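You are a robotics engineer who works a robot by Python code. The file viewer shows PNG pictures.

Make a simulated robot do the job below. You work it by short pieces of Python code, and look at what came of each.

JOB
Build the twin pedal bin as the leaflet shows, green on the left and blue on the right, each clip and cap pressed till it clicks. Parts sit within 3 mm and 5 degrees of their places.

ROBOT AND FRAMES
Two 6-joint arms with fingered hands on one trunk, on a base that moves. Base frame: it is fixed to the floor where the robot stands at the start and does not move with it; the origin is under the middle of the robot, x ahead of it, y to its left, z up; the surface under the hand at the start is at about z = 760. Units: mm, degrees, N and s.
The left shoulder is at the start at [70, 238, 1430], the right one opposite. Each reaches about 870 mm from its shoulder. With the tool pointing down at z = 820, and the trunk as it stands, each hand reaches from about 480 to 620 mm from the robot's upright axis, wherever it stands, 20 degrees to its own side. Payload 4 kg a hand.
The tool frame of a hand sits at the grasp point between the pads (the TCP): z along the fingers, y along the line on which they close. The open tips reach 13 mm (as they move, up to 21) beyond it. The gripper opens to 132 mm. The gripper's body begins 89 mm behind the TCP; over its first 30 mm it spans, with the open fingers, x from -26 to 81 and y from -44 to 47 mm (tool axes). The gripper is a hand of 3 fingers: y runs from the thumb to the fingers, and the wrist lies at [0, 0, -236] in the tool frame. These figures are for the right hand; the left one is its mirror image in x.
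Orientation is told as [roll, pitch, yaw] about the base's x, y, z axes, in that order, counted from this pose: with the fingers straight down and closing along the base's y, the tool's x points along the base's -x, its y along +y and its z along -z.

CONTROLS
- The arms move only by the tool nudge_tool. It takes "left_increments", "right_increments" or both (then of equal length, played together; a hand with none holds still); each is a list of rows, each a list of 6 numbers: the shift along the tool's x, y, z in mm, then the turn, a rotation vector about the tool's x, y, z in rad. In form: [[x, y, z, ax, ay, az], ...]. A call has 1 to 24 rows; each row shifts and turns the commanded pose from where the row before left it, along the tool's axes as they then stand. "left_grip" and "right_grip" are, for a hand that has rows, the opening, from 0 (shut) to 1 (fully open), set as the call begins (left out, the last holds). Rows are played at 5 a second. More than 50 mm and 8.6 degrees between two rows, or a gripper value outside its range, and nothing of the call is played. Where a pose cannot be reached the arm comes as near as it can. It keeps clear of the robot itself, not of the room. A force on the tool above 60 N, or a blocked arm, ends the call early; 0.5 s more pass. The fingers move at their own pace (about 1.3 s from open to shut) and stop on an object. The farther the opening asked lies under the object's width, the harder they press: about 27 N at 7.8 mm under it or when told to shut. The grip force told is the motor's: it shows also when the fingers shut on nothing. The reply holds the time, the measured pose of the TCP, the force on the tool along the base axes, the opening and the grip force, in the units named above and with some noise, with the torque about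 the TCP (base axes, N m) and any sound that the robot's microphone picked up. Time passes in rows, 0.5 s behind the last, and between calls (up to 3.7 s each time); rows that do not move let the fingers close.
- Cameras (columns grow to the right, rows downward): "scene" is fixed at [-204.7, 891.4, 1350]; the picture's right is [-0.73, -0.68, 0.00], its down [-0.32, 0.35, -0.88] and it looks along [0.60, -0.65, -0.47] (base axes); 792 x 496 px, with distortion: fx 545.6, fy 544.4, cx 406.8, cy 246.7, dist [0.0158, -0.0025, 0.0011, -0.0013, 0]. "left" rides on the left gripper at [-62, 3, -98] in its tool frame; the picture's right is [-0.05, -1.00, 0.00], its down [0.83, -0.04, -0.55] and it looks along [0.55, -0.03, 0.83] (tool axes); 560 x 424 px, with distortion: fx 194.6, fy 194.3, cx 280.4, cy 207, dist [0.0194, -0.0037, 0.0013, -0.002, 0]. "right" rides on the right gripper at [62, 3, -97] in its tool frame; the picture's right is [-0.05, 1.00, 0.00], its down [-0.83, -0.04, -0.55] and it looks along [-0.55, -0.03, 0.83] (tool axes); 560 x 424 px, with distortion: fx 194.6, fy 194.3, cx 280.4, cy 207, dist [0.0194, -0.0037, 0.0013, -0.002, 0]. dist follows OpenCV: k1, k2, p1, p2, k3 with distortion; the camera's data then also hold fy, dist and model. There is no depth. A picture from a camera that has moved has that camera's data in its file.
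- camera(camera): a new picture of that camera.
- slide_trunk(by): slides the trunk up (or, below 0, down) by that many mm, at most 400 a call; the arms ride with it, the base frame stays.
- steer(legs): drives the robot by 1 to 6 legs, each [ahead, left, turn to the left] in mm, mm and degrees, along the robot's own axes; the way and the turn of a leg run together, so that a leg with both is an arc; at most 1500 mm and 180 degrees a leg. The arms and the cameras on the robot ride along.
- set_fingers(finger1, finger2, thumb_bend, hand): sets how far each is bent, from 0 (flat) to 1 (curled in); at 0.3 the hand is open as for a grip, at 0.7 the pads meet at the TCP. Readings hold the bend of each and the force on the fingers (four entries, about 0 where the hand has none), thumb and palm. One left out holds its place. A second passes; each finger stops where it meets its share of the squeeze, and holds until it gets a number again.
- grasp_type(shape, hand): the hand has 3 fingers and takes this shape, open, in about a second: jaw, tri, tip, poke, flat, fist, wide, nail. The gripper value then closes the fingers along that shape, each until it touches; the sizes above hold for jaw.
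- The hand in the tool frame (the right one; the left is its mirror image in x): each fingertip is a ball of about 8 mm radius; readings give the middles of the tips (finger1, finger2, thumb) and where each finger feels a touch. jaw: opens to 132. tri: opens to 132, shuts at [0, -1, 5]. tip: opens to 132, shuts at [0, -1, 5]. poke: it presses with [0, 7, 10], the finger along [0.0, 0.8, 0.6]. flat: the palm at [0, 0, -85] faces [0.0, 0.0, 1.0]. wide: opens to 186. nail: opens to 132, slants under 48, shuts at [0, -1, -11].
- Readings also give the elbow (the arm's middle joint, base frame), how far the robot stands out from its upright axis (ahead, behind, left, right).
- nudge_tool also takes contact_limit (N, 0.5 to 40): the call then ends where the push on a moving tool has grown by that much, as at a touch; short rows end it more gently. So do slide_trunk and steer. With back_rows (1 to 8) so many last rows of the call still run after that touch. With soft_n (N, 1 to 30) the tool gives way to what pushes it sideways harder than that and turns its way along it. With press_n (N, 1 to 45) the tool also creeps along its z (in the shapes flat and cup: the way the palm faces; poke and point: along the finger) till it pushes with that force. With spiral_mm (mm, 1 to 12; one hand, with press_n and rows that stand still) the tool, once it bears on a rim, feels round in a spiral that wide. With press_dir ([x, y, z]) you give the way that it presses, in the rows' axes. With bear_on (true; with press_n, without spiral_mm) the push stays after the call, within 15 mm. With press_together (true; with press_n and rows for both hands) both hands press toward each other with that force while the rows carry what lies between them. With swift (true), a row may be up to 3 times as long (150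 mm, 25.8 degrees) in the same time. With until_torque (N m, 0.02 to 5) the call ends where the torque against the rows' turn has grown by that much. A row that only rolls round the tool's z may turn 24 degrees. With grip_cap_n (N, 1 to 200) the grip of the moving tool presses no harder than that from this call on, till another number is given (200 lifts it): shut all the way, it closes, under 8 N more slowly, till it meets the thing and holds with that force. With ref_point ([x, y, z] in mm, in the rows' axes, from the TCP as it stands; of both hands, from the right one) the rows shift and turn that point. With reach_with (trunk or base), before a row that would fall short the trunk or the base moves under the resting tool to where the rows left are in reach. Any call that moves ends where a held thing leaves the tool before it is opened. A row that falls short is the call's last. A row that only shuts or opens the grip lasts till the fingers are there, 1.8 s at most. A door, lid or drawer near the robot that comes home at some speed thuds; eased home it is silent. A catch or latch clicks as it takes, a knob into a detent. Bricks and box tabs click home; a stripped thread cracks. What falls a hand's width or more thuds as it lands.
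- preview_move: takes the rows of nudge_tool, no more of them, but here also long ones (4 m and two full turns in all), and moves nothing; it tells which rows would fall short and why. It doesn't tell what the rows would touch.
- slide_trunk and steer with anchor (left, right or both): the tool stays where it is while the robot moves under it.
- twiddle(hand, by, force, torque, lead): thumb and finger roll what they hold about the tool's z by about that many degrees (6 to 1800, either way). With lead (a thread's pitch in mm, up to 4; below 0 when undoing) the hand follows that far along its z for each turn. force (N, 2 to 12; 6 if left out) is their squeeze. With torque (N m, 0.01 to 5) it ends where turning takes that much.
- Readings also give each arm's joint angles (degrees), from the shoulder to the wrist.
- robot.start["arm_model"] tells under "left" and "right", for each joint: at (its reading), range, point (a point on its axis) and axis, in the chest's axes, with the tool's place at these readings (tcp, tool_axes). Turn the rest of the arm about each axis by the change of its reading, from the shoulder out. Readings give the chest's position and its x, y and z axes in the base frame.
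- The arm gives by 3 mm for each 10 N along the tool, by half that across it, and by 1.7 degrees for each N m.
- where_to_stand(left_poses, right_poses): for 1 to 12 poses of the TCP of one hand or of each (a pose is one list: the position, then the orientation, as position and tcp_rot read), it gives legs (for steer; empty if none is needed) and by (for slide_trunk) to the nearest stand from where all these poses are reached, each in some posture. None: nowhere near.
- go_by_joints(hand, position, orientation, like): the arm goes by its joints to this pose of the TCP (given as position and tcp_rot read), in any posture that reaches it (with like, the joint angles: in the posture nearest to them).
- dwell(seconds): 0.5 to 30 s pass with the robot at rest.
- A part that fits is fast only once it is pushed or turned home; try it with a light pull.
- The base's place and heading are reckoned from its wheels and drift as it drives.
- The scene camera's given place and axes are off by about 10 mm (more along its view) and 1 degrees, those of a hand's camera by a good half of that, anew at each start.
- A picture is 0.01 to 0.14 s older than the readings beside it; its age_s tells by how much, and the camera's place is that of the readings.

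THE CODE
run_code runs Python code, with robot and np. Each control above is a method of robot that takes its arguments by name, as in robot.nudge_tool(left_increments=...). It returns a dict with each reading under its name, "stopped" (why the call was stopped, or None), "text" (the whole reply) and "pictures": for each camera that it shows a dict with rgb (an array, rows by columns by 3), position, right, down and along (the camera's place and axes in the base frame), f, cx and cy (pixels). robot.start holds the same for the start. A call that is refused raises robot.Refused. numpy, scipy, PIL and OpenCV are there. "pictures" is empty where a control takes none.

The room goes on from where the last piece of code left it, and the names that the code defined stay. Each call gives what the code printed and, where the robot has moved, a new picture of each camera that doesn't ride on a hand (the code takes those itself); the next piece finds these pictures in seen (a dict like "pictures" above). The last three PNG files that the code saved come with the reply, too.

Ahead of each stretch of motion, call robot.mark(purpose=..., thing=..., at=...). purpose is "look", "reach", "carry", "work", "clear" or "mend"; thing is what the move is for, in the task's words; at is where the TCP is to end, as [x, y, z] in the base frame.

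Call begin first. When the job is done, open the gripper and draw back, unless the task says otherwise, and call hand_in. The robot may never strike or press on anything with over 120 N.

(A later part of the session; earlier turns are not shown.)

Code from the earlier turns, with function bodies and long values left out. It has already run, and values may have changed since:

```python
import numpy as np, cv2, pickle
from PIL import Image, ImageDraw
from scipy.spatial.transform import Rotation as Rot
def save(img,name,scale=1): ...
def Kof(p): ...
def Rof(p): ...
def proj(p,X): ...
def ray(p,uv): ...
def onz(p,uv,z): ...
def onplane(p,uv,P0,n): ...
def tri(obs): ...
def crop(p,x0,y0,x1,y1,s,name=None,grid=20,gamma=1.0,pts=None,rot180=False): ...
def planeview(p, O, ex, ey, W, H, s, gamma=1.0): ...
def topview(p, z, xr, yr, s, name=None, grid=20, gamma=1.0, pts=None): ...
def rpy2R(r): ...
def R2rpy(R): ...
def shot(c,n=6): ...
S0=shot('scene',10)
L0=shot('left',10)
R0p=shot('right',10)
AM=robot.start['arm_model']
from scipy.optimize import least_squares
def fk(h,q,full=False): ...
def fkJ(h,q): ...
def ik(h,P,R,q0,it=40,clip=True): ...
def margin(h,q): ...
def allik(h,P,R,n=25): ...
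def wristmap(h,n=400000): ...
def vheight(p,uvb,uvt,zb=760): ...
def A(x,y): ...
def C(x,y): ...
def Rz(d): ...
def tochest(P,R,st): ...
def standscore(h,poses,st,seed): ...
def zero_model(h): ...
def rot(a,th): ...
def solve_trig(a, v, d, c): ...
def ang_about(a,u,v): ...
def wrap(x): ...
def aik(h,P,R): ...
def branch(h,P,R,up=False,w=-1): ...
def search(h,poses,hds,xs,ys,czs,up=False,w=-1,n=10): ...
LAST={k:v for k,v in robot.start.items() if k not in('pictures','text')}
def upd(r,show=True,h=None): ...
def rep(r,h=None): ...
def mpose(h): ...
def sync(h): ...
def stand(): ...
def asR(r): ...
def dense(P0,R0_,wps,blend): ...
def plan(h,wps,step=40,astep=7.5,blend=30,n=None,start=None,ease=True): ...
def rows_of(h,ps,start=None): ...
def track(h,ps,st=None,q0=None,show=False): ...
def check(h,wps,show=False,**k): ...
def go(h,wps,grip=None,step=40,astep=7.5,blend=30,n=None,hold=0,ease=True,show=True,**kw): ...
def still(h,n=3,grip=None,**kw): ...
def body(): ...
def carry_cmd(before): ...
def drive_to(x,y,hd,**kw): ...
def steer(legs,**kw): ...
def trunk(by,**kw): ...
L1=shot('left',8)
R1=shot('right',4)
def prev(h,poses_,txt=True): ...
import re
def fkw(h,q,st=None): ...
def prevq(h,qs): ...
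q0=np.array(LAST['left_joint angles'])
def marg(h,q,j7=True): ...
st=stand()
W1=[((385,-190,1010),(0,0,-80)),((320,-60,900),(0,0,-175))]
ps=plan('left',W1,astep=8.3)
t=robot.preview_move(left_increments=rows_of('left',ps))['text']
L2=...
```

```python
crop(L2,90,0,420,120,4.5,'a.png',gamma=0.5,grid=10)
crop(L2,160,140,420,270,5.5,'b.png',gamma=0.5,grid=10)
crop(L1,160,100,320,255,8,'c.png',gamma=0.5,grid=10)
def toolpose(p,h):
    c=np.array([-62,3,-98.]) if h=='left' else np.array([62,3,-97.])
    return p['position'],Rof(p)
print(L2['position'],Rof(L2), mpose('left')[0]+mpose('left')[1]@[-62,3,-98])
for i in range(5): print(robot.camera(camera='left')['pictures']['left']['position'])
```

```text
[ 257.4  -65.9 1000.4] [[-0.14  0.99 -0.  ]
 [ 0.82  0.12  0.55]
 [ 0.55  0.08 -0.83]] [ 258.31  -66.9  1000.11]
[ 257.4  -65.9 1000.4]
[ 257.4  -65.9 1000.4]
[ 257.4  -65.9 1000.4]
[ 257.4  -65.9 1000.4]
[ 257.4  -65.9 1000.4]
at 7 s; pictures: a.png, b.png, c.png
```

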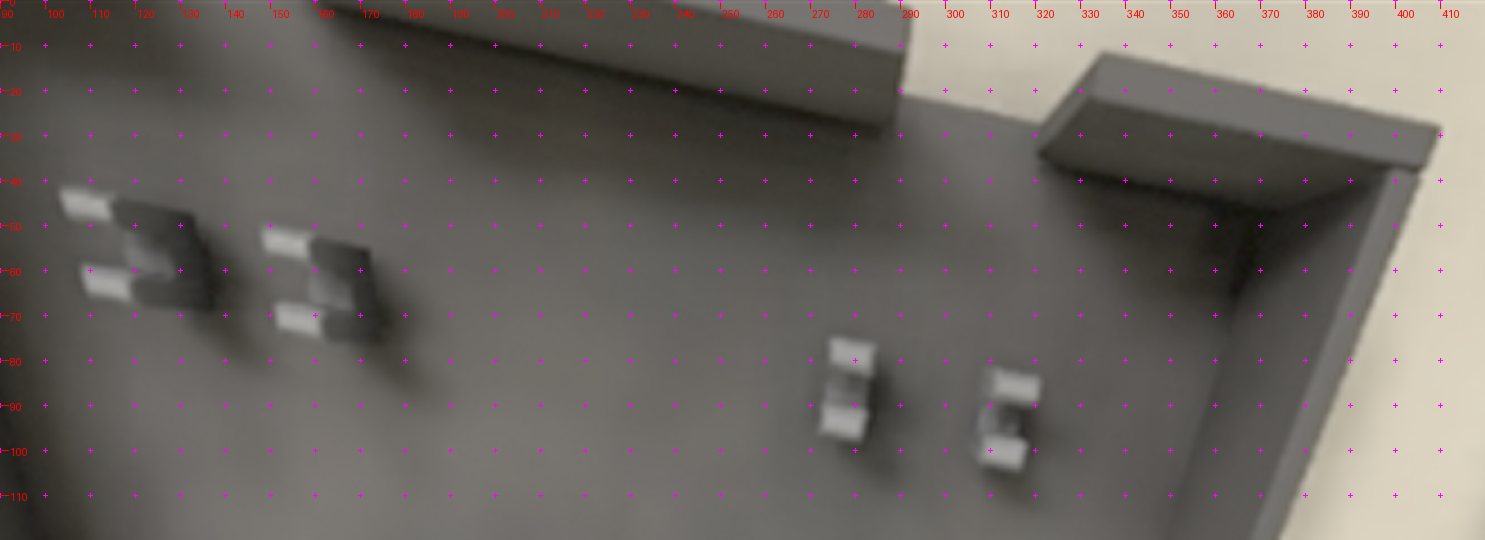

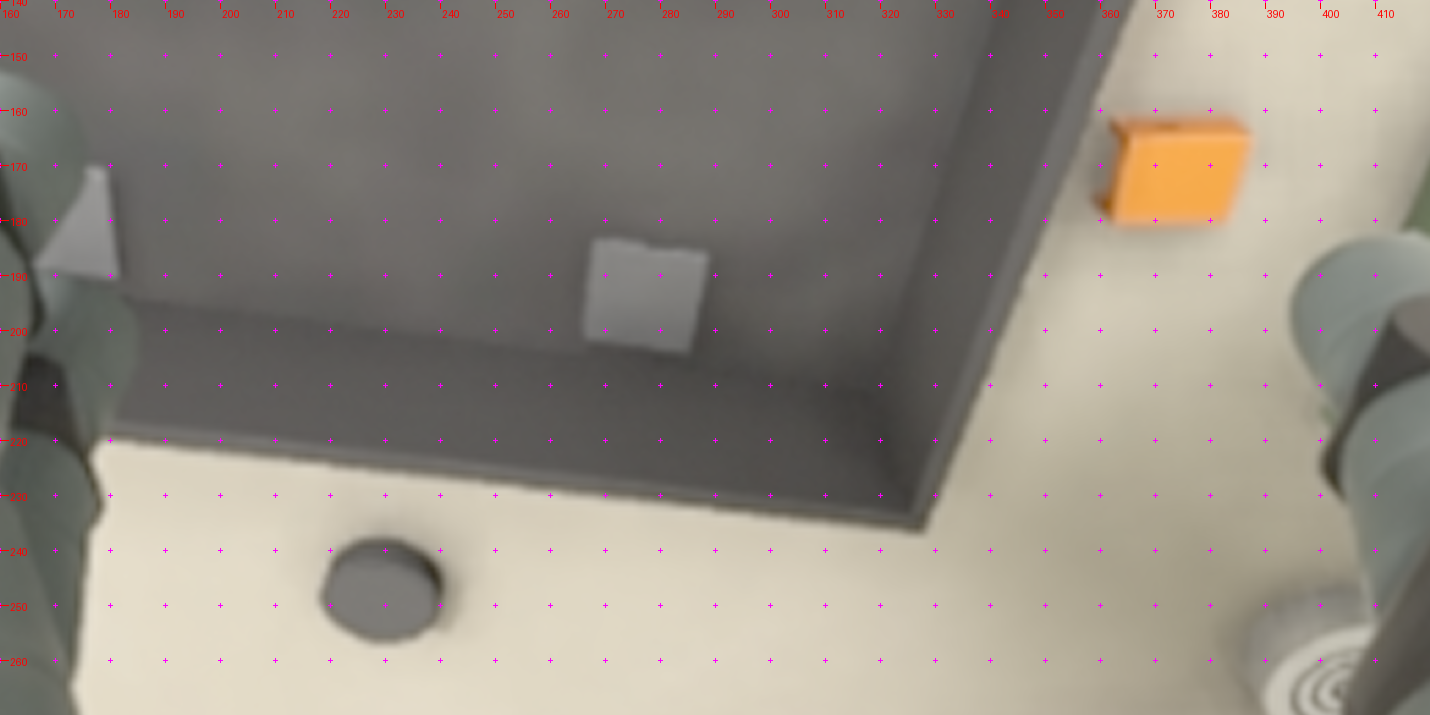

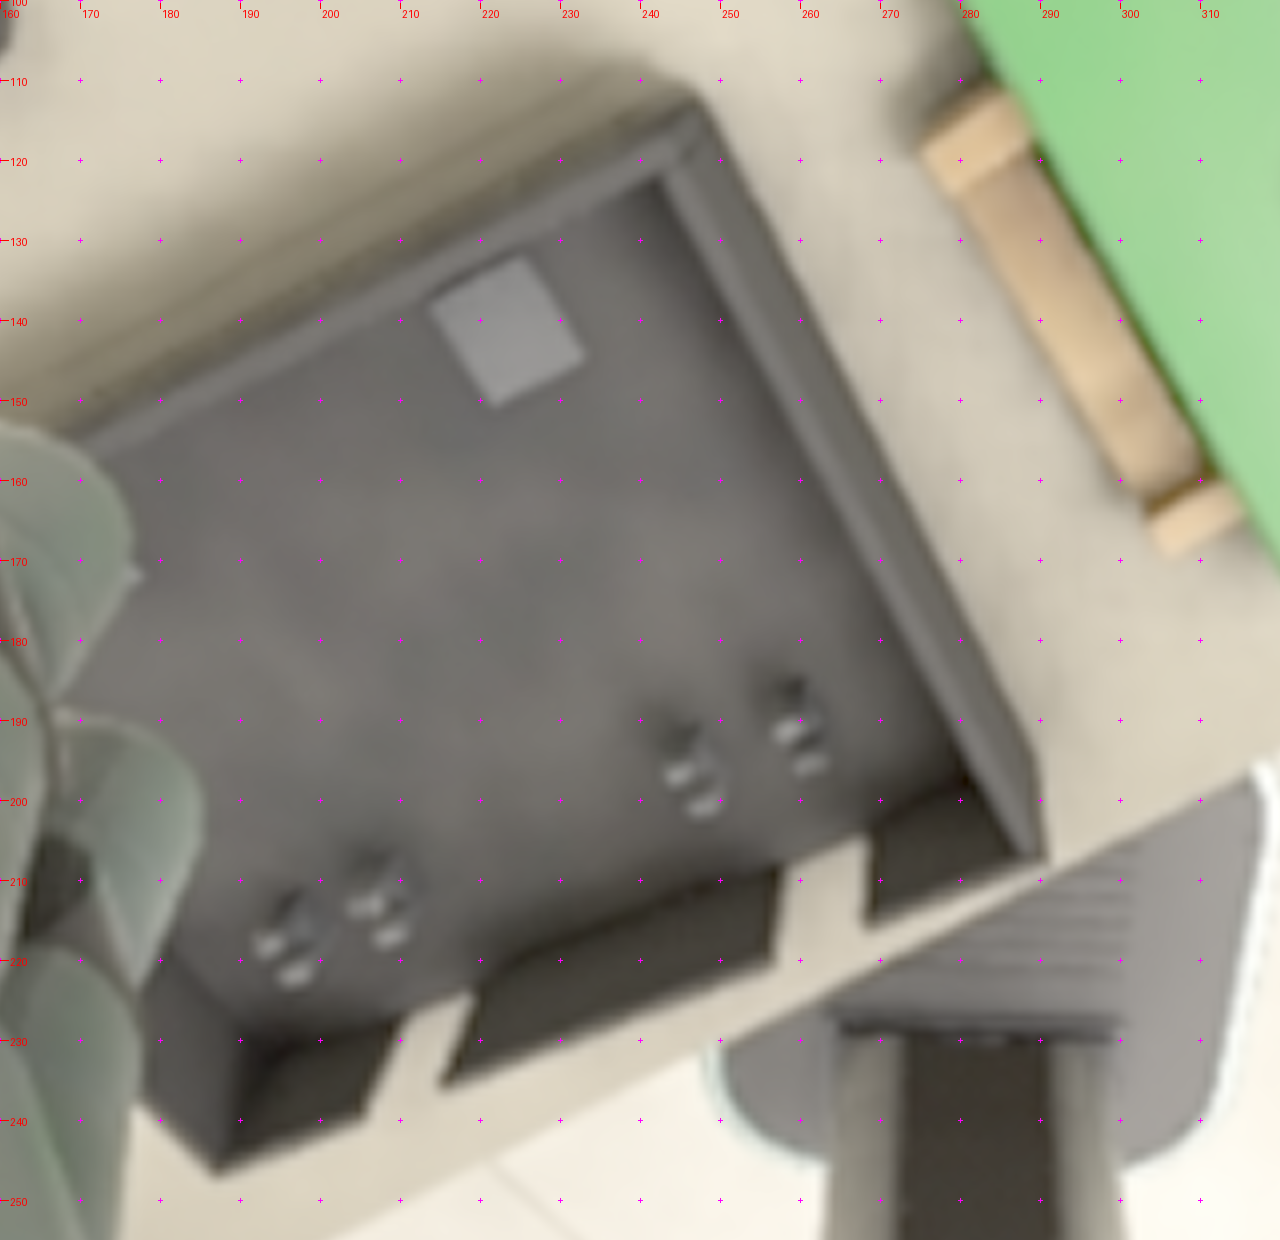

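```python
crop(L1,265,0,500,190,6,'a.png',gamma=0.8,grid=10)
crop(L2,410,60,520,140,10,'b.png',gamma=1.2,grid=10)
crop(L2,40,225,330,424,4.5,'c.png',gamma=0.9,grid=10)
```

```text
at 7 s; pictures: a.png, b.png, c.png
```

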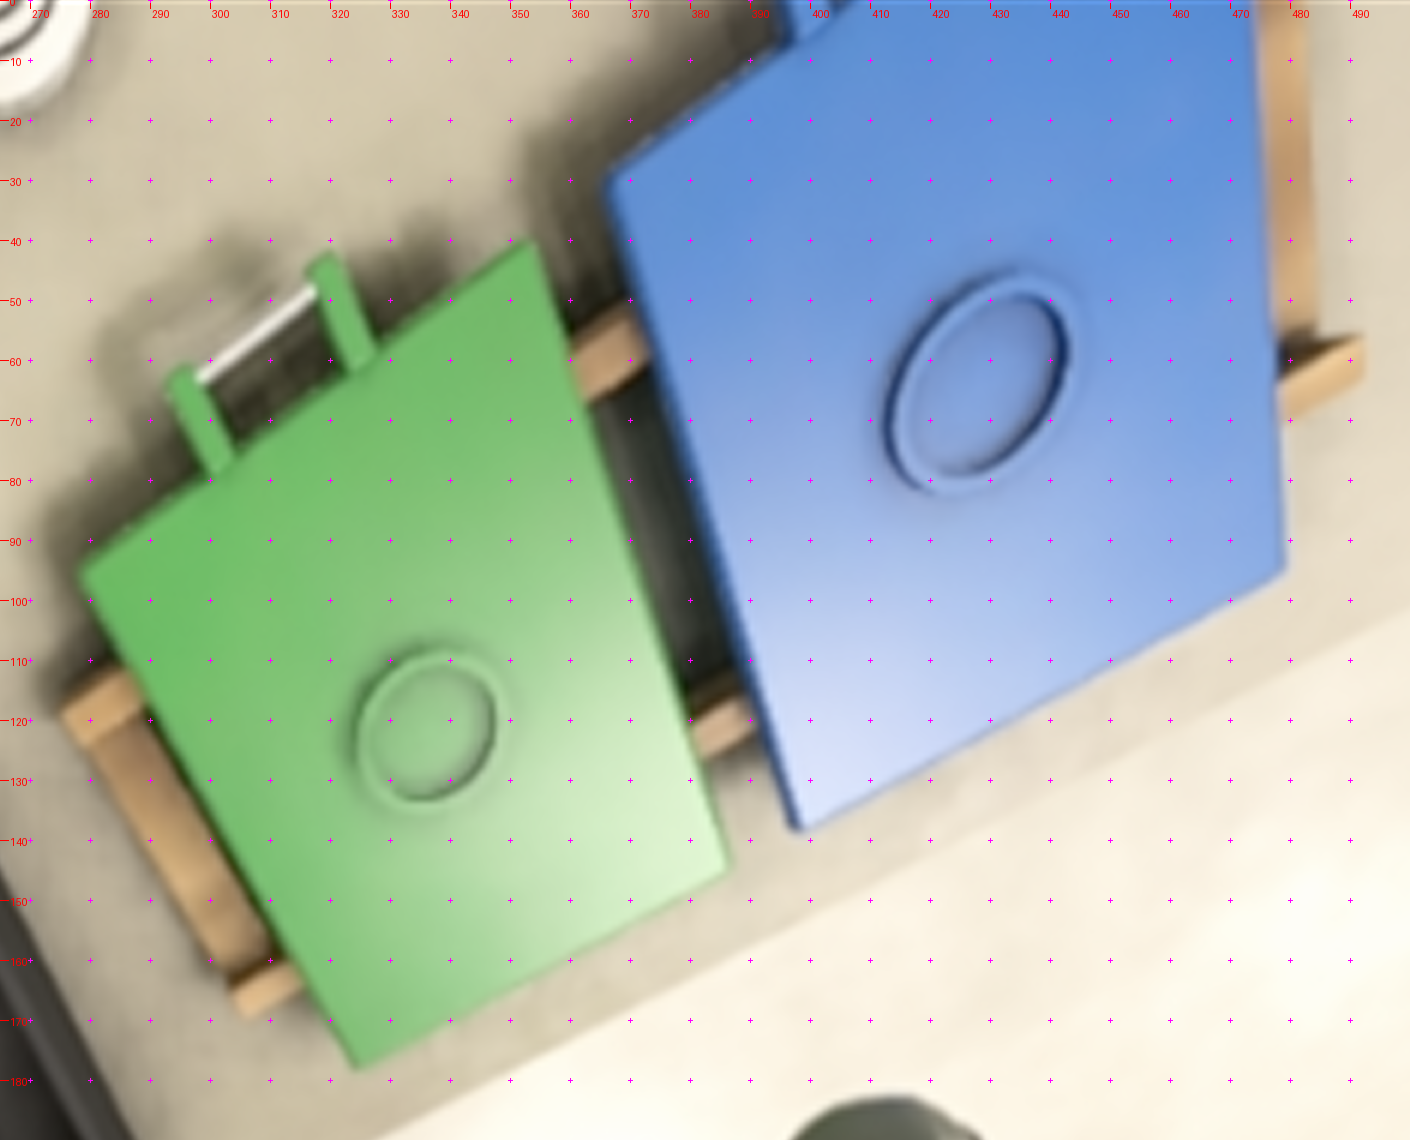

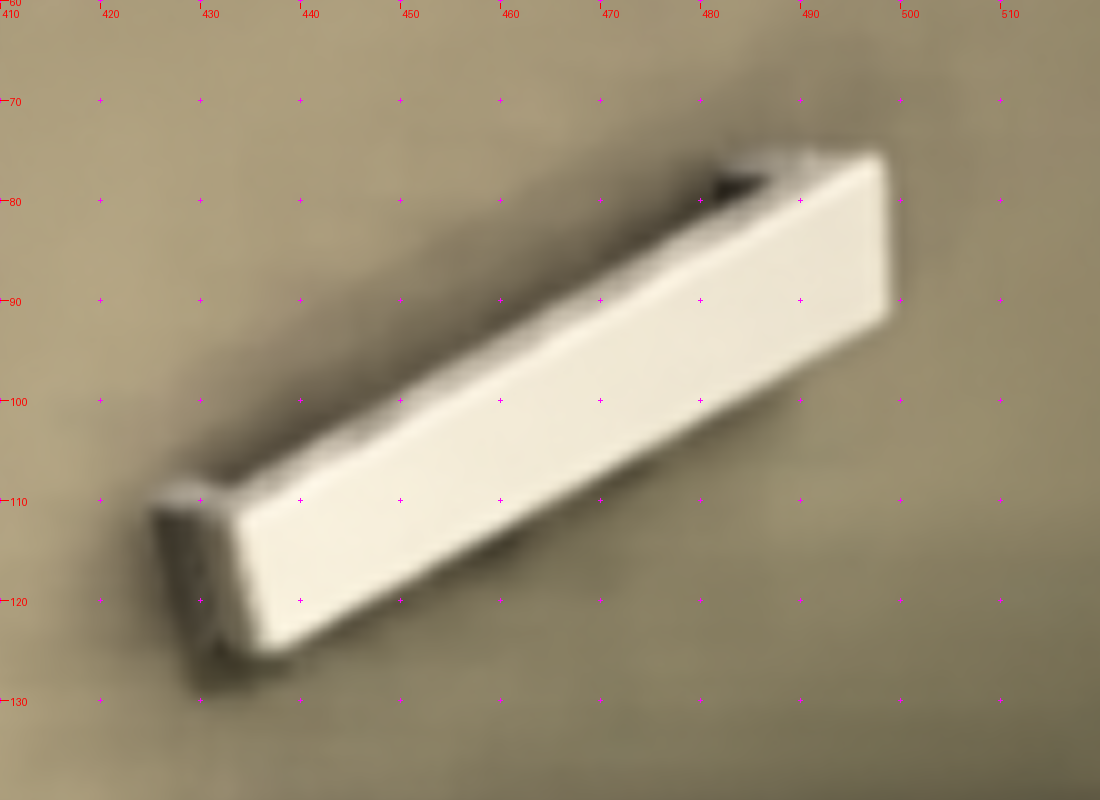

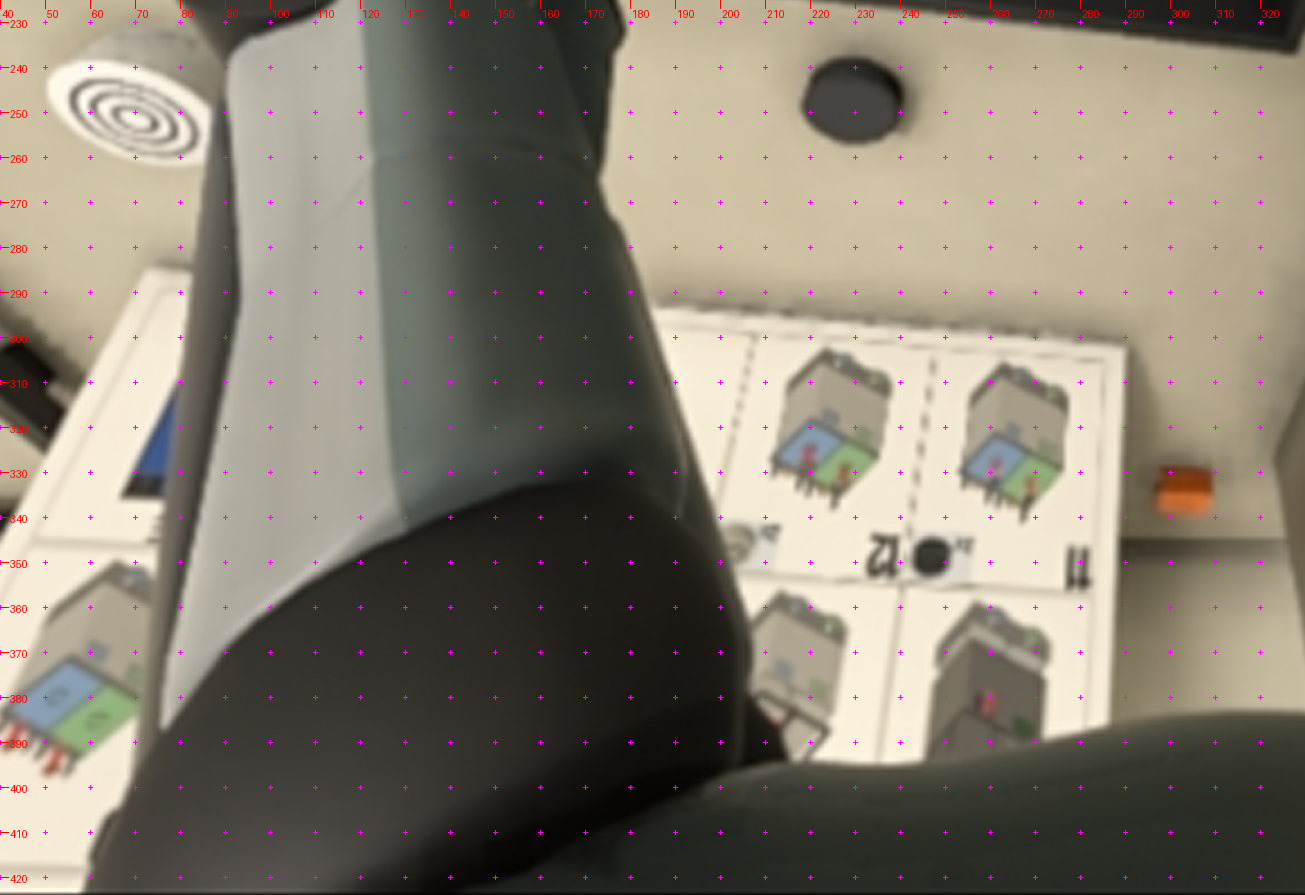

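```python
W2=[((200,30,860),(0,0,-175)),((185,280,845),(0,0,-175)),((245,455,850),(0,0,-174.5))]
ps=plan('left',W2,step=48,blend=50); print(len(ps),track('left',ps))
t=robot.preview_move(left_increments=rows_of('left',ps))['text']; print(t)
if 'short' not in t:
    go('left',W2,step=48,blend=50,grip=60)
    L3=shot('left',8); S3=shot('scene',4)
    crop(L3,0,0,560,424,2.5,'a.png',gamma=0.8,grid=0)
```

```text
14 (np.float64(5.8), np.float64(16.5), array([-53.,  71.,   0.,  72.,  96., -35., -86.]))
every row is in reach
left fingertips at the last pose, as now bent (base frame): [[239.0, 383.0, 847.0], [263.0, 385.0, 847.0], [236.0, 532.0, 848.0]]
time: 10.5 | left_position: [245.8, 457.5, 851.4] | left_tcp_rot: [-0.2, 0.2, -174.3] | left_force: [0.2, -0.3, 0.0] | left_moment: [0.01, 0.04, 0.04] | left_gripper_width: 60.4 | left_grasp_force: 0.0 | left_finger forces: [0.0, 0.1, 0.1, 0.0, 0.0, 0.0] | left_fingertips: [[-11.4, 38.0, 5.8], [11.7, 37.8, 5.6], [-0.1, -40.2, 4.5]] | left_joint angles: [-55.0, 72.6, 0.0, 72.8, 97.9, -33.5, -86.2] | left joints allow a turn about the tool's z of: [80.0, -260.0] | robot x, y, heading: [-203.0, -52.7, -28.7] | chest position: [-199.3, -51.9, 1429.3]
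   err [0.8 2.5 1.4] [ 0.22 -0.18  0.2 ]
at 10 s; pictures: scene, a.png
```

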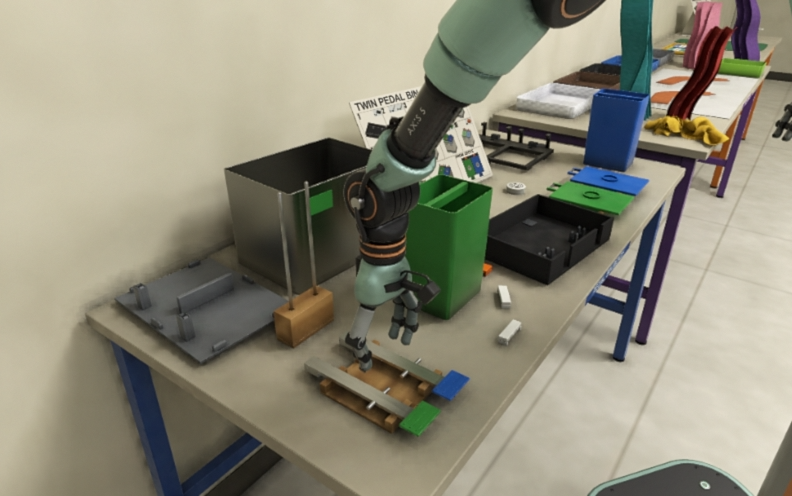

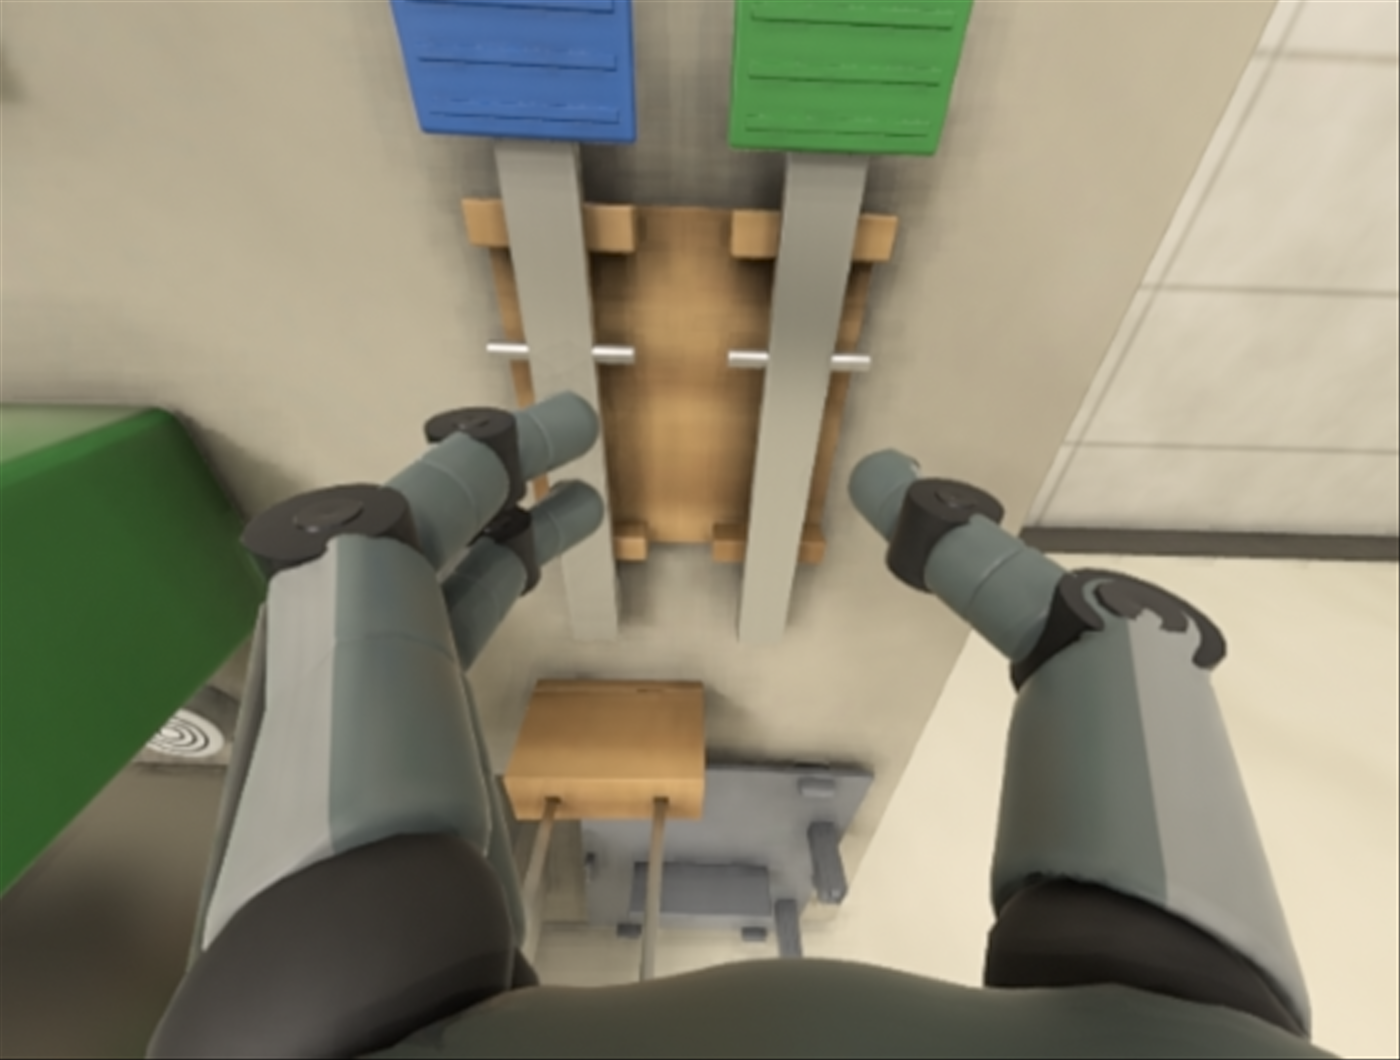

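```python
crop(L3,150,30,400,170,6,'a.png',gamma=1.0,grid=10)
crop(L3,190,190,370,390,6,'b.png',gamma=1.0,grid=10)
crop(S3,335,250,450,375,9,'c.png',gamma=0.7,grid=10)
```

```text
at 10 s; pictures: a.png, b.png, c.png
```

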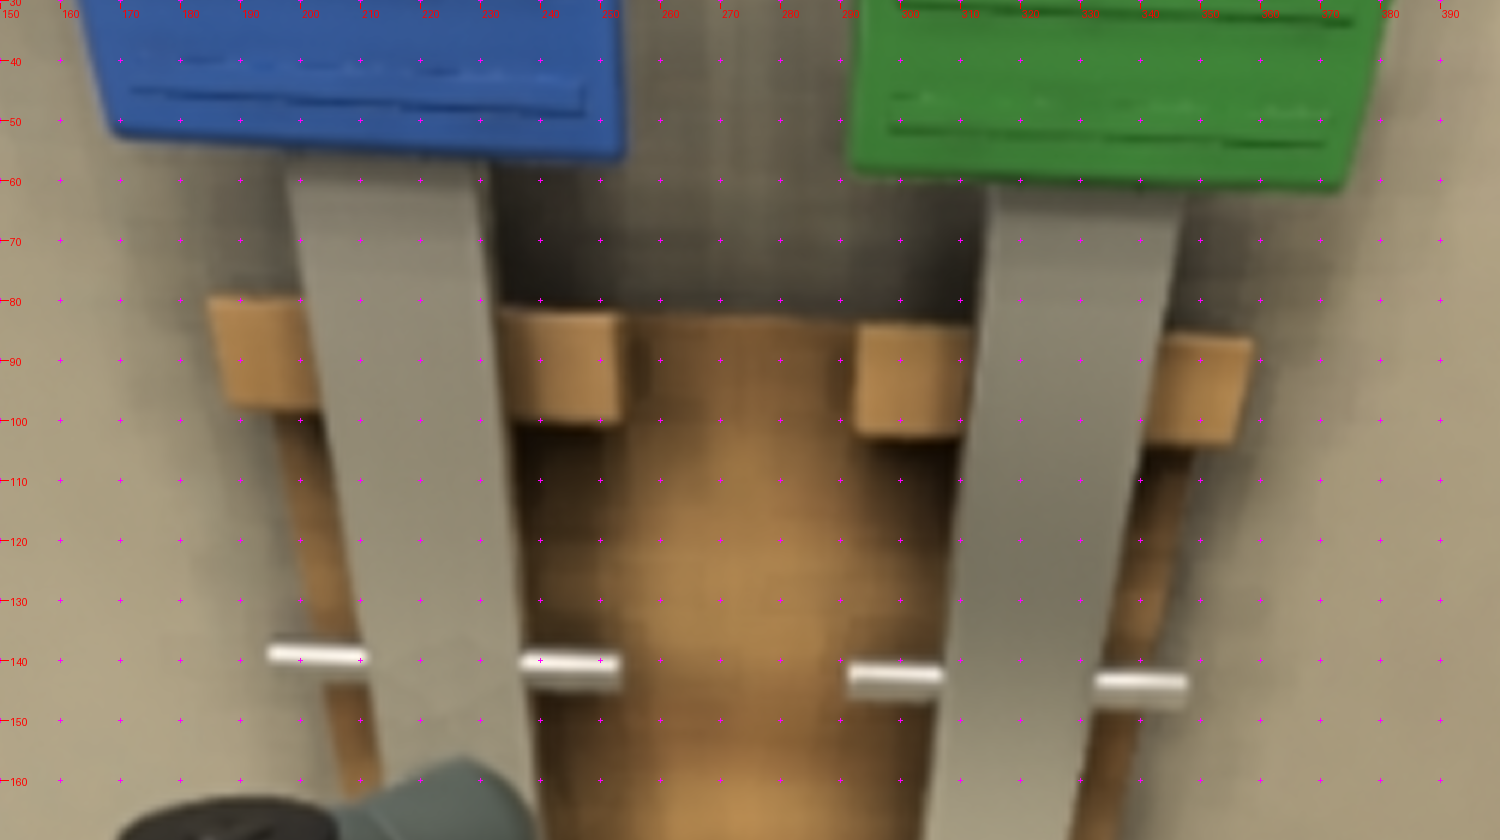

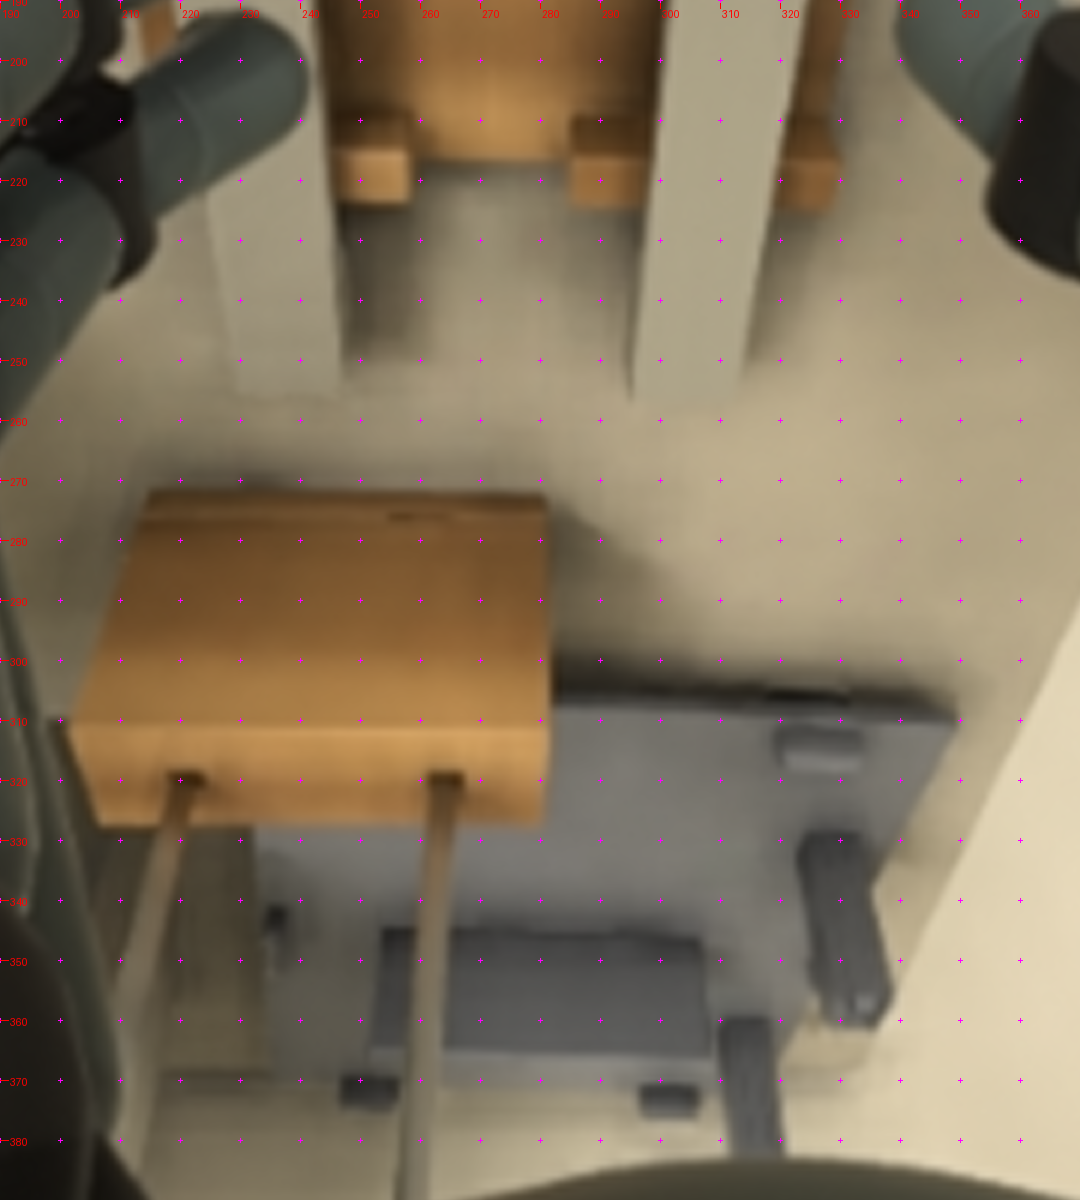

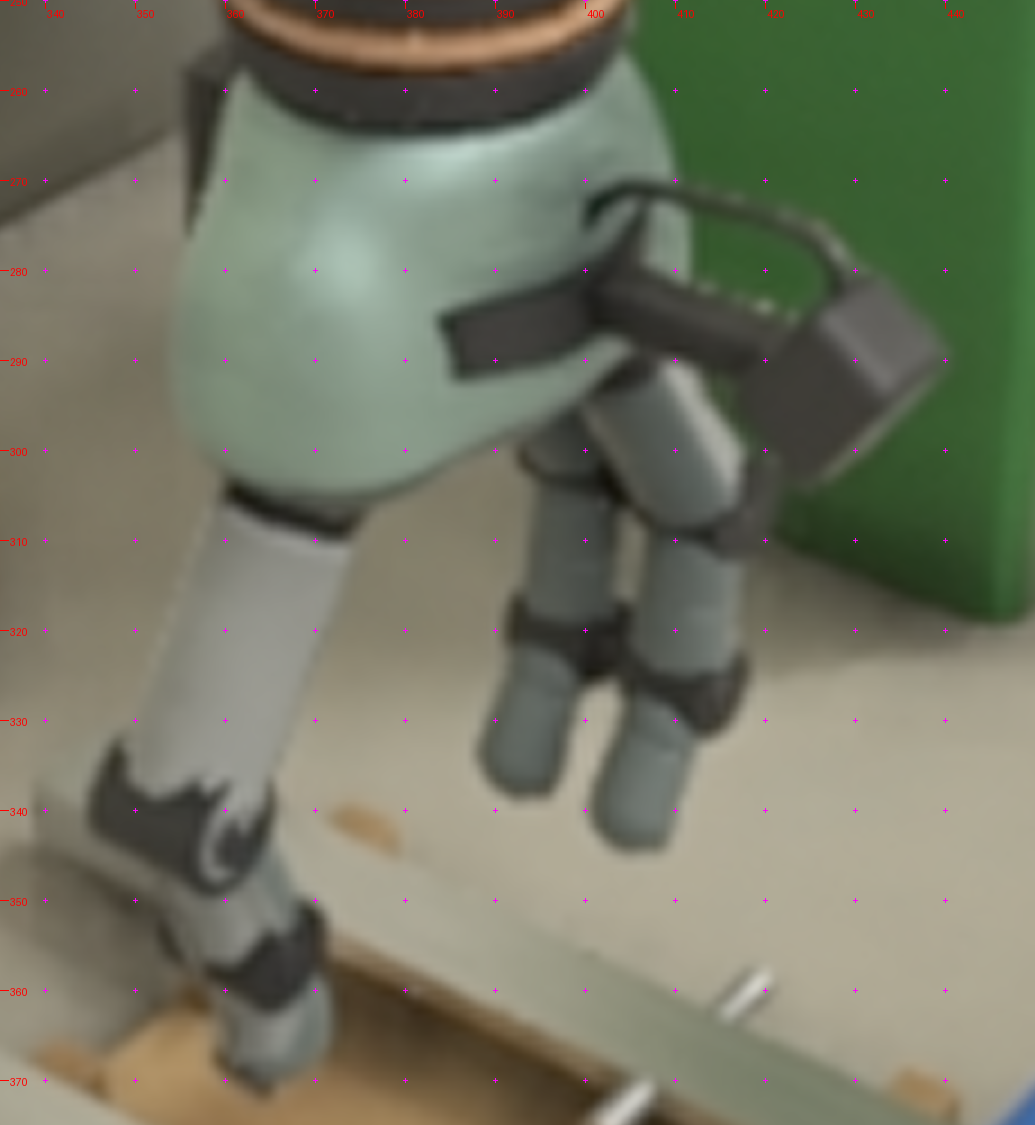

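```python
PICS={};OBS={};ZPRI={};CAL={c:np.zeros(6) for c in ['left','right','scene']};DRIFT={0:np.zeros(3)};PTS={}
def reg(name,p,cam,st): p['cam']=cam;p['st']=st;p['name']=name;PICS[name]=p; DRIFT.setdefault(st,DRIFT[max(DRIFT)].copy())
for n,p,c,s in [('S0',S0,'scene',0),('L0',L0,'left',0),('R0',R0p,'right',0),('L1',L1,'left',1),('L2',L2,'left',1),('L3',L3,'left',1),('R1',R1,'right',1)]: reg(n,p,c,s)
def ob(pic,fr,**k):
    for n,(x,y) in k.items(): OBS.setdefault(n,{})[pic]=(fr[0]+x/fr[2],fr[1]+y/fr[2])
def cal(p,c=None,drift=None,noise=None):
    c=CAL[p['cam']] if c is None else c
    if noise is not None: c=c+noise
    R=Rof(p); q=dict(p); pos=np.array(p['position'])+R.T@c[:3]; R=Rot.from_rotvec(np.radians(c[3:])).as_matrix()@R
    if drift is not None:
        Q=Rz(drift[2]); C0=np.array([320,-125,0.]); pos=Q@(pos-C0)+C0+[drift[0],drift[1],0]; R=R@Q.T
    q['position']=pos;q['right'],q['down'],q['along']=R; return q
def calw(p): return cal(p,drift=DRIFT[p['st']] if p['cam']!='scene' else None)
def w2o(X,st):
    d=DRIFT[st];C0=np.array([320,-125,0.]); return (np.array(X,float)-C0-[d[0],d[1],0])@Rz(d[2])+C0
def o2w(X,st):
    d=DRIFT[st];C0=np.array([320,-125,0.]); return (np.array(X,float)-C0)@Rz(d[2]).T+C0+[d[0],d[1],0]
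def BA(verbose=True,thr=0.9):
    from scipy.sparse import lil_matrix
    names=[n for n in OBS if len(OBS[n])>=2]
    X0=np.array([tri([(calw(PICS[k]),uv) for k,uv in OBS[n].items()])[0] for n in names])
    pics=[k for k in PICS if any(k in OBS[n] for n in names)]; sts=[s for s in DRIFT if s>0]; cams=list(CAL)
    per={k:([i for i,n in enumerate(names) if k in OBS[n]],np.array([OBS[n][k] for n in names if k in OBS[n]])) for k in pics}
    x0=np.r_[np.concatenate([CAL[c] for c in cams]),np.concatenate([DRIFT[s] for s in sts]),np.zeros(6*len(pics)),X0.ravel()]
    a=18;b=a+3*len(sts);c_=b+6*len(pics)
    def f(x,det=False):
        X=x[c_:].reshape(-1,3); out=[];D={}
        for j,k in enumerate(pics):
            p=PICS[k]; ci=cams.index(p['cam']); dr=None
            if p['cam']!='scene' and p['st']>0: i=sts.index(p['st']); dr=x[a+3*i:a+3*i+3]
            e=proj(cal(p,x[6*ci:6*ci+6],dr,x[b+6*j:b+6*j+6]),X[per[k][0]])-per[k][1]; D[k]=e
            out.append(e.ravel()/0.35)
        if det: return D
        out.append(x[:18]/np.array([3.5,3.5,3.5,.5,.5,.5]*2+[8,8,12,1,1,1]))
        out.append(x[a:b]/np.tile([20,20,2],len(sts)))
        out.append(x[b:c_]/np.tile([.3,.3,.3,.08,.08,.08],len(pics)))
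        out.append(np.array([(X[i,2]-ZPRI[n][0])/ZPRI[n][1] for i,n in enumerate(names) if n in ZPRI]))
        return np.concatenate(out)
    s=least_squares(f,x0,loss='soft_l1',f_scale=2.0,x_scale='jac',max_nfev=40); x=s.x
    cov=np.sqrt(np.diag(np.linalg.inv(s.jac.T@s.jac)))
    for i,c in enumerate(cams): CAL[c]=x[6*i:6*i+6].copy(); print(c,CAL[c],'+-',cov[6*i:6*i+6])
    for i,t in enumerate(sts): DRIFT[t]=x[a+3*i:a+3*i+3].copy(); print('stand',t,DRIFT[t],'+-',cov[a+3*i:a+3*i+3])
    for n,X in zip(names,x[c_:].reshape(-1,3)): PTS[n]=X
    for j,(k,e) in enumerate(f(x,True).items()):
        if verbose: print(k,'rms %.2f'%np.sqrt((e**2).mean()),x[b+6*j:b+6*j+6],[(names[i],round(float(np.linalg.norm(v)),1)) for i,v in zip(per[k][0],e) if np.linalg.norm(v)>thr])
ob('L2',(90,0,4.5),fRof=(86,204),fRor=(107,283),fRif=(286,243),fRir=(299,319),fLif=(852,354),fLir=(843,424),fLof=(1017,386),fLor=(1003,453),tFL=(1442,126),sLl=(1103,51))
ob('L2',(160,140,5.5),tRL=(925,533),pLfr=(593,238),pLfl=(709,253),pLrl=(691,354),pLrr=(583,339),pRfl=(105,167),pRrl=(120,279),disc=(381,597))
ob('L1',(160,100,8),fRof=(806,765),fRor=(789,731),fRif=(702,806),fRir=(679,775),fLif=(389,936),fLir=(364,907),fLof=(295,975),fLor=(269,945),tFL=(217,1178),tFR=(1048,860),bRR=(695,92),sLl=(364,1120),sLr=(439,1090),sRl=(774,964),sRr=(866,928),pRrl=(428,306),pRrr=(523,255),pRfr=(586,356),pRfl=(493,407))
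ob('R0',(330,0,6),fRof=(425,160),fRor=(407,237),fRif=(596,151),fRir=(573,226),fLif=(1133,122),fLir=(1098,198),fLof=(1307,112),fLor=(1267,190),pRfr=(261,749),pRfl=(367,744),pRrl=(341,849),pRrr=(241,856),pLfr=(787,721),pLfl=(895,717),pLrl=(845,827),pLrr=(741,832),tRR=(90,954),bRR=(40,890),tRL=(1198,908))
ob('L0',(235,160,7),fRof=(900,748),fRor=(910,727),fRif=(822,745),fRir=(824,721),fLif=(563,736),fLir=(568,712),fLof=(479,729),fLor=(484,710),tRL=(388,465),tFL=(350,848),tFR=(1017,868),bRR=(1130,408),sLr=(554,851),sRl=(817,860),sRr=(887,860),disc=(815,175),c1a=(135,652),c1b=(161,678))
ob('S0',(470,110,5),tRR=(338,421),tFR=(714,535),tFL=(402,745),gRL=(394,433),gFL=(742,519),gFR=(823,430),gRR=(496,355),bRL=(501,349),bFL=(829,423),bFR=(893,347),bRR_=(582,279),capR=(229,378))
ob('R0',(60,0,4),gFR=(488,138),gFL=(903,41),gRL=(970,627),gRR=(673,680),bFR=(46,237),bFL=(428,151),bRL=(631,686),bRR_=(354,732),capR=(900,844))
ob('L1',(265,0,6),gRL=(78,572),gRR=(533,236),gFR=(732,872),gFL=(357,1072),bRL=(610,177),bFL=(801,833),bFR=(1288,570))
ob('L2',(40,225,4.5),capR=(134,119),lfL=(1128,347),lfR=(148,268))
ob('R0',(60,0,4),lfR=(827,982)); ob('L0',(295,0,5),lfL=(38,551),lfR=(1130,631))
ob('L2',(410,60,10),c1a=(258,657),c1b=(232,512),c1c=(886,150),c1d=(891,317))
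ob('S0',(390,165,6),c1a=(648,722),c1b=(697,722),c1c=(722,822),c1d=(668,824))
ob('L3',(150,30,6),gaL=(1189,689),gaR=(847,680),baL=(622,671),baR=(267,661),gpL=(1346,188),gpR=(846,168),bpL=(628,157),bpR=(109,133),k1=(1255,338),k2=(1234,444),k3=(208,297))
ob('L3',(190,190,6),blFLb=(547,494),blFLt=(551,727),blFRt=(68,727),blRLt=(545,824),blRRt=(100,826),blFRb=(150,490),plFL=(960,714),gEL=(738,403),gER=(631,402),bEL=(343,398),bER=(236,396))
ob('S0',(295,320,7),gaL=(508,610),gaR=(660,479),baL=(745,389),baR=(877,273),gpL=(727,733),gpR=(888,562),bpL=(960,488),bpR=(1098,347),k1=(672,722),k2=(626,697),gEL=(63,298),gER=(127,248),bEL=(307,125))
ob('S0',(105,170,5),blFLb=(941,887),blFLt=(928,744),blFRt=(1135,610),blRLt=(843,708),blRRt=(1060,578),blFRb=(1142,745),plFL=(478,960))
ZPRI.update(bRR=(760,2),blFLb=(760,2),blFRb=(760,2))
BA()
for n in PTS: print(n,w2o(PTS[n],1).round(1),end='; ')
```

```text
left [-5.6   4.94  1.91  0.13 -0.1  -0.37] +- [0.71 1.05 1.41 0.1  0.11 0.11]
right [-0.19 -3.61 -3.1  -0.11 -0.   -0.29] +- [1.98 1.92 1.64 0.19 0.15 0.17]
scene [-9.25  6.03  6.84 -0.26 -0.54  0.29] +- [3.96 3.39 4.6  0.16 0.21 0.17]
stand 1 [-2.33  0.97  0.15] +- [1.42 1.43 0.14]
S0 rms 0.34 [-0.01  0.01  0.   -0.   -0.    0.  ] [('gFR', 1.0), ('gRR', 1.3), ('bEL', 0.9)]
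L0 rms 0.20 [ 0.01 -0.03  0.01 -0.04 -0.02  0.04] []
R0 rms 0.14 [-0.   -0.02 -0.02 -0.   -0.   -0.01] []
L1 rms 0.19 [-0.01  0.15 -0.16  0.06  0.02  0.01] []
L2 rms 0.11 [ 0.02 -0.04  0.27 -0.05 -0.02 -0.03] []
L3 rms 0.19 [-0.05 -0.04 -0.09  0.03  0.01 -0.03] []
fRof [ 262.6 -209.4  793.9]; fRor [ 274.2 -209.8  793.6]; fRif [ 263.2 -175.7  793.8]; fRir [ 274.7 -175.9  793.3]; fLif [264.9 -70.4 793.7]; fLir [276.7 -70.5 793.8]; fLof [265.4 -36.7 793.9]; fLor [277.3 -36.9 793.9]; tFL [223.6  15.3 820.2]; sLl [221.8 -37.8 816.1]; tRL [420.9  13.6 818. ]; pLfr [379.6 -69.9 772. ]; pLfl [380.1 -41.8 771.9]; pLrl [408.7 -41.8 772.6]; pLrr [408.6 -69.4 771.7]; pRfl [ 377.8 -181.1  771.7]; pRrl [ 405.9 -181.5  772.7]; disc [ 508.9 -120.1  770.4]; tFR [ 220.6 -261.1  818.8]; bRR [ 416.3 -262.8  761.8]; sLr [225.5 -68.3 820.5]; sRl [ 221.4 -177.9  818.1]; sRr [ 221.2 -206.9  817.6]; pRrr [ 405.4 -210.7  775.7]; pRfr [ 378.1 -208.7  769.9]; tRR [ 416.2 -263.6  817.8]; c1a [283.7 104.3 774.9]; c1b [271.   93.4 775.2]; gRL [ 417.2 -327.4  792.1]; gFL [ 239.9 -348.   792.1]; gFR [ 255.2 -475.1  795.4]; gRR [ 431.5 -455.7  796.1]; bRL [ 434.2 -475.1  793.6]; bFL [ 257.1 -496.   792.7]; bFR [ 272.6 -622.8  795.3]; bRR_ [ 447.7 -599.8  798.5]; capR [ 536.2 -362.1  779.9]; lfL [655.    7.2 767.9]; lfR [ 645.1 -411.2  767.1]; c1c [233.5 137.2 774.9]; c1d [245.8 148.7 774.2]; gaL [229.2 508.9 782.6]; gaR [235.2 460.5 781. ]; baL [238.5 429.  782.6]; baR [245.  379.5 780.7]; gpL [172.5 505.6 786.6]; gpR [179.  450.1 786.8]; bpL [181.7 426.3 788.5]; bpR [188.3 371.  787.1]; k1 [187.5 504.2 777.6]; k2 [199.  505.8 777.6]; blFLb [435.6 482.5 759.5]; blFLt [434.3 482.5 818.4]; blFRt [449.1 382.2 816.9]; blRLt [473.7 487.6 818.5]; blRRt [482.  388.5 820.6]; blFRb [448.2 383.4 758.9]; plFL [500.8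 611.4 770.7]; gEL [367.1 511.6 785.3]; gER [371.6 490.2 783.8]; bEL [378.5 431.2 783. ];
at 10 s; pictures: none, as the robot has not moved
```

```python
TP={'left':[],'right':[]}
def addtp(h,p,pos,rpy):
    R=rpy2R(rpy); TP[h].append((R.T@(p['position']-np.array(pos)),Rof(p)@R))
addtp('left',L0,[645.3,45.3,1063.4],[0,.1,.1]);addtp('left',L1,[385.9,-323.3,1063.2],[0,.1,-28.6]);addtp('left',L2,[319.6,-58.2,902],[0,-.1,-174.7]);addtp('left',L3,[245.8,457.5,851.4],[-.2,.2,-174.3])
addtp('right',R0p,[369.7,-363.4,1014.7],[.2,0,-.1]);addtp('right',R1,[-51.7,-548.8,1015.9],[.1,0,-28.6])
def mount(h):
    t=np.mean([a for a,b in TP[h]],0); u,s,vt=np.linalg.svd(np.mean([b for a,b in TP[h]],0)); return t,u@vt
for h in TP:
    t,M=mount(h); print(t,M.round(4).tolist())
    for a,b in TP[h]: print('  ',a,np.degrees(Rot.from_matrix(b@M.T).as_rotvec()))
def toolof(p):
    t,M=mount(p['cam']); R=M.T@np.eye(3); Rt=Rof(p).T@M
    return p['position']-Rt@t,Rt
def overlay(p,x0,y0,x1,y1,s,name,lines=[],balls=[],pts=[],gamma=1.0,grid=10):
    im=crop(p,x0,y0,x1,y1,s,None,grid,gamma); d=ImageDraw.Draw(im)
    T=lambda uv:[((u-x0)*s,(v-y0)*s) for u,v in uv]
    for L in lines:
        L=np.array(L,float); Q=np.concatenate([np.linspace(L[i],L[i+1],8) for i in range(len(L)-1)]); d.line(T(proj(p,Q)),fill=(255,255,0))
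    for C,r in balls:
        v=np.array(C)-p['position'];v/=np.linalg.norm(v);a=np.cross(v,[0.3,0.5,0.8]);a/=np.linalg.norm(a);b=np.cross(v,a);th=np.linspace(0,2*np.pi,40)[:,None]
        d.line(T(proj(p,C+r*(np.cos(th)*a+np.sin(th)*b))),fill=(0,255,255))
    for X in pts:
        (u,v),=T(proj(p,X)); d.line([(u-4,v),(u+4,v)],fill=(255,0,0));d.line([(u,v-4),(u,v+4)],fill=(255,0,0))
    im.save(name)
P,R=toolof(L3); overlay(cal(L3),170,130,410,260,6,'a.png',balls=[(P+R@np.array(t),8) for t in LAST['left_fingertips']])
P,R=toolof(L2); overlay(cal(L2),110,130,450,260,4.4,'b.png',balls=[(P+R@np.array(t),8) for t in robot.start['left_fingertips']])
P,R=toolof(R0p); overlay(cal(R0p),110,130,450,260,4.4,'c.png',balls=[(P+R@np.array(t),8) for t in robot.start['right_fingertips']])
```

```text
[-62.13   3.16 -97.71] [[-0.0522, -0.9986, 0.0008], [0.8312, -0.0439, -0.5543], [0.5536, -0.0282, 0.8323]]
   [-61.44   3.09 -97.61] [-0.02 -0.03 -0.08]
   [-61.87   4.67 -97.41] [0.05 0.03 0.01]
   [-62.82   1.92 -98.29] [0.04 0.02 0.  ]
   [-62.4    2.94 -97.53] [-0.07 -0.02  0.08]
[ 61.78   4.5  -96.79] [[-0.0505, 0.9987, 0.0002], [-0.8319, -0.0419, -0.5533], [-0.5526, -0.0281, 0.833]]
   [ 61.71   4.63 -97.58] [0.02 0.02 0.16]
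   [ 61.86   4.37 -95.99] [-0.02 -0.02 -0.16]
at 10 s; pictures: a.png, b.png, c.png
```

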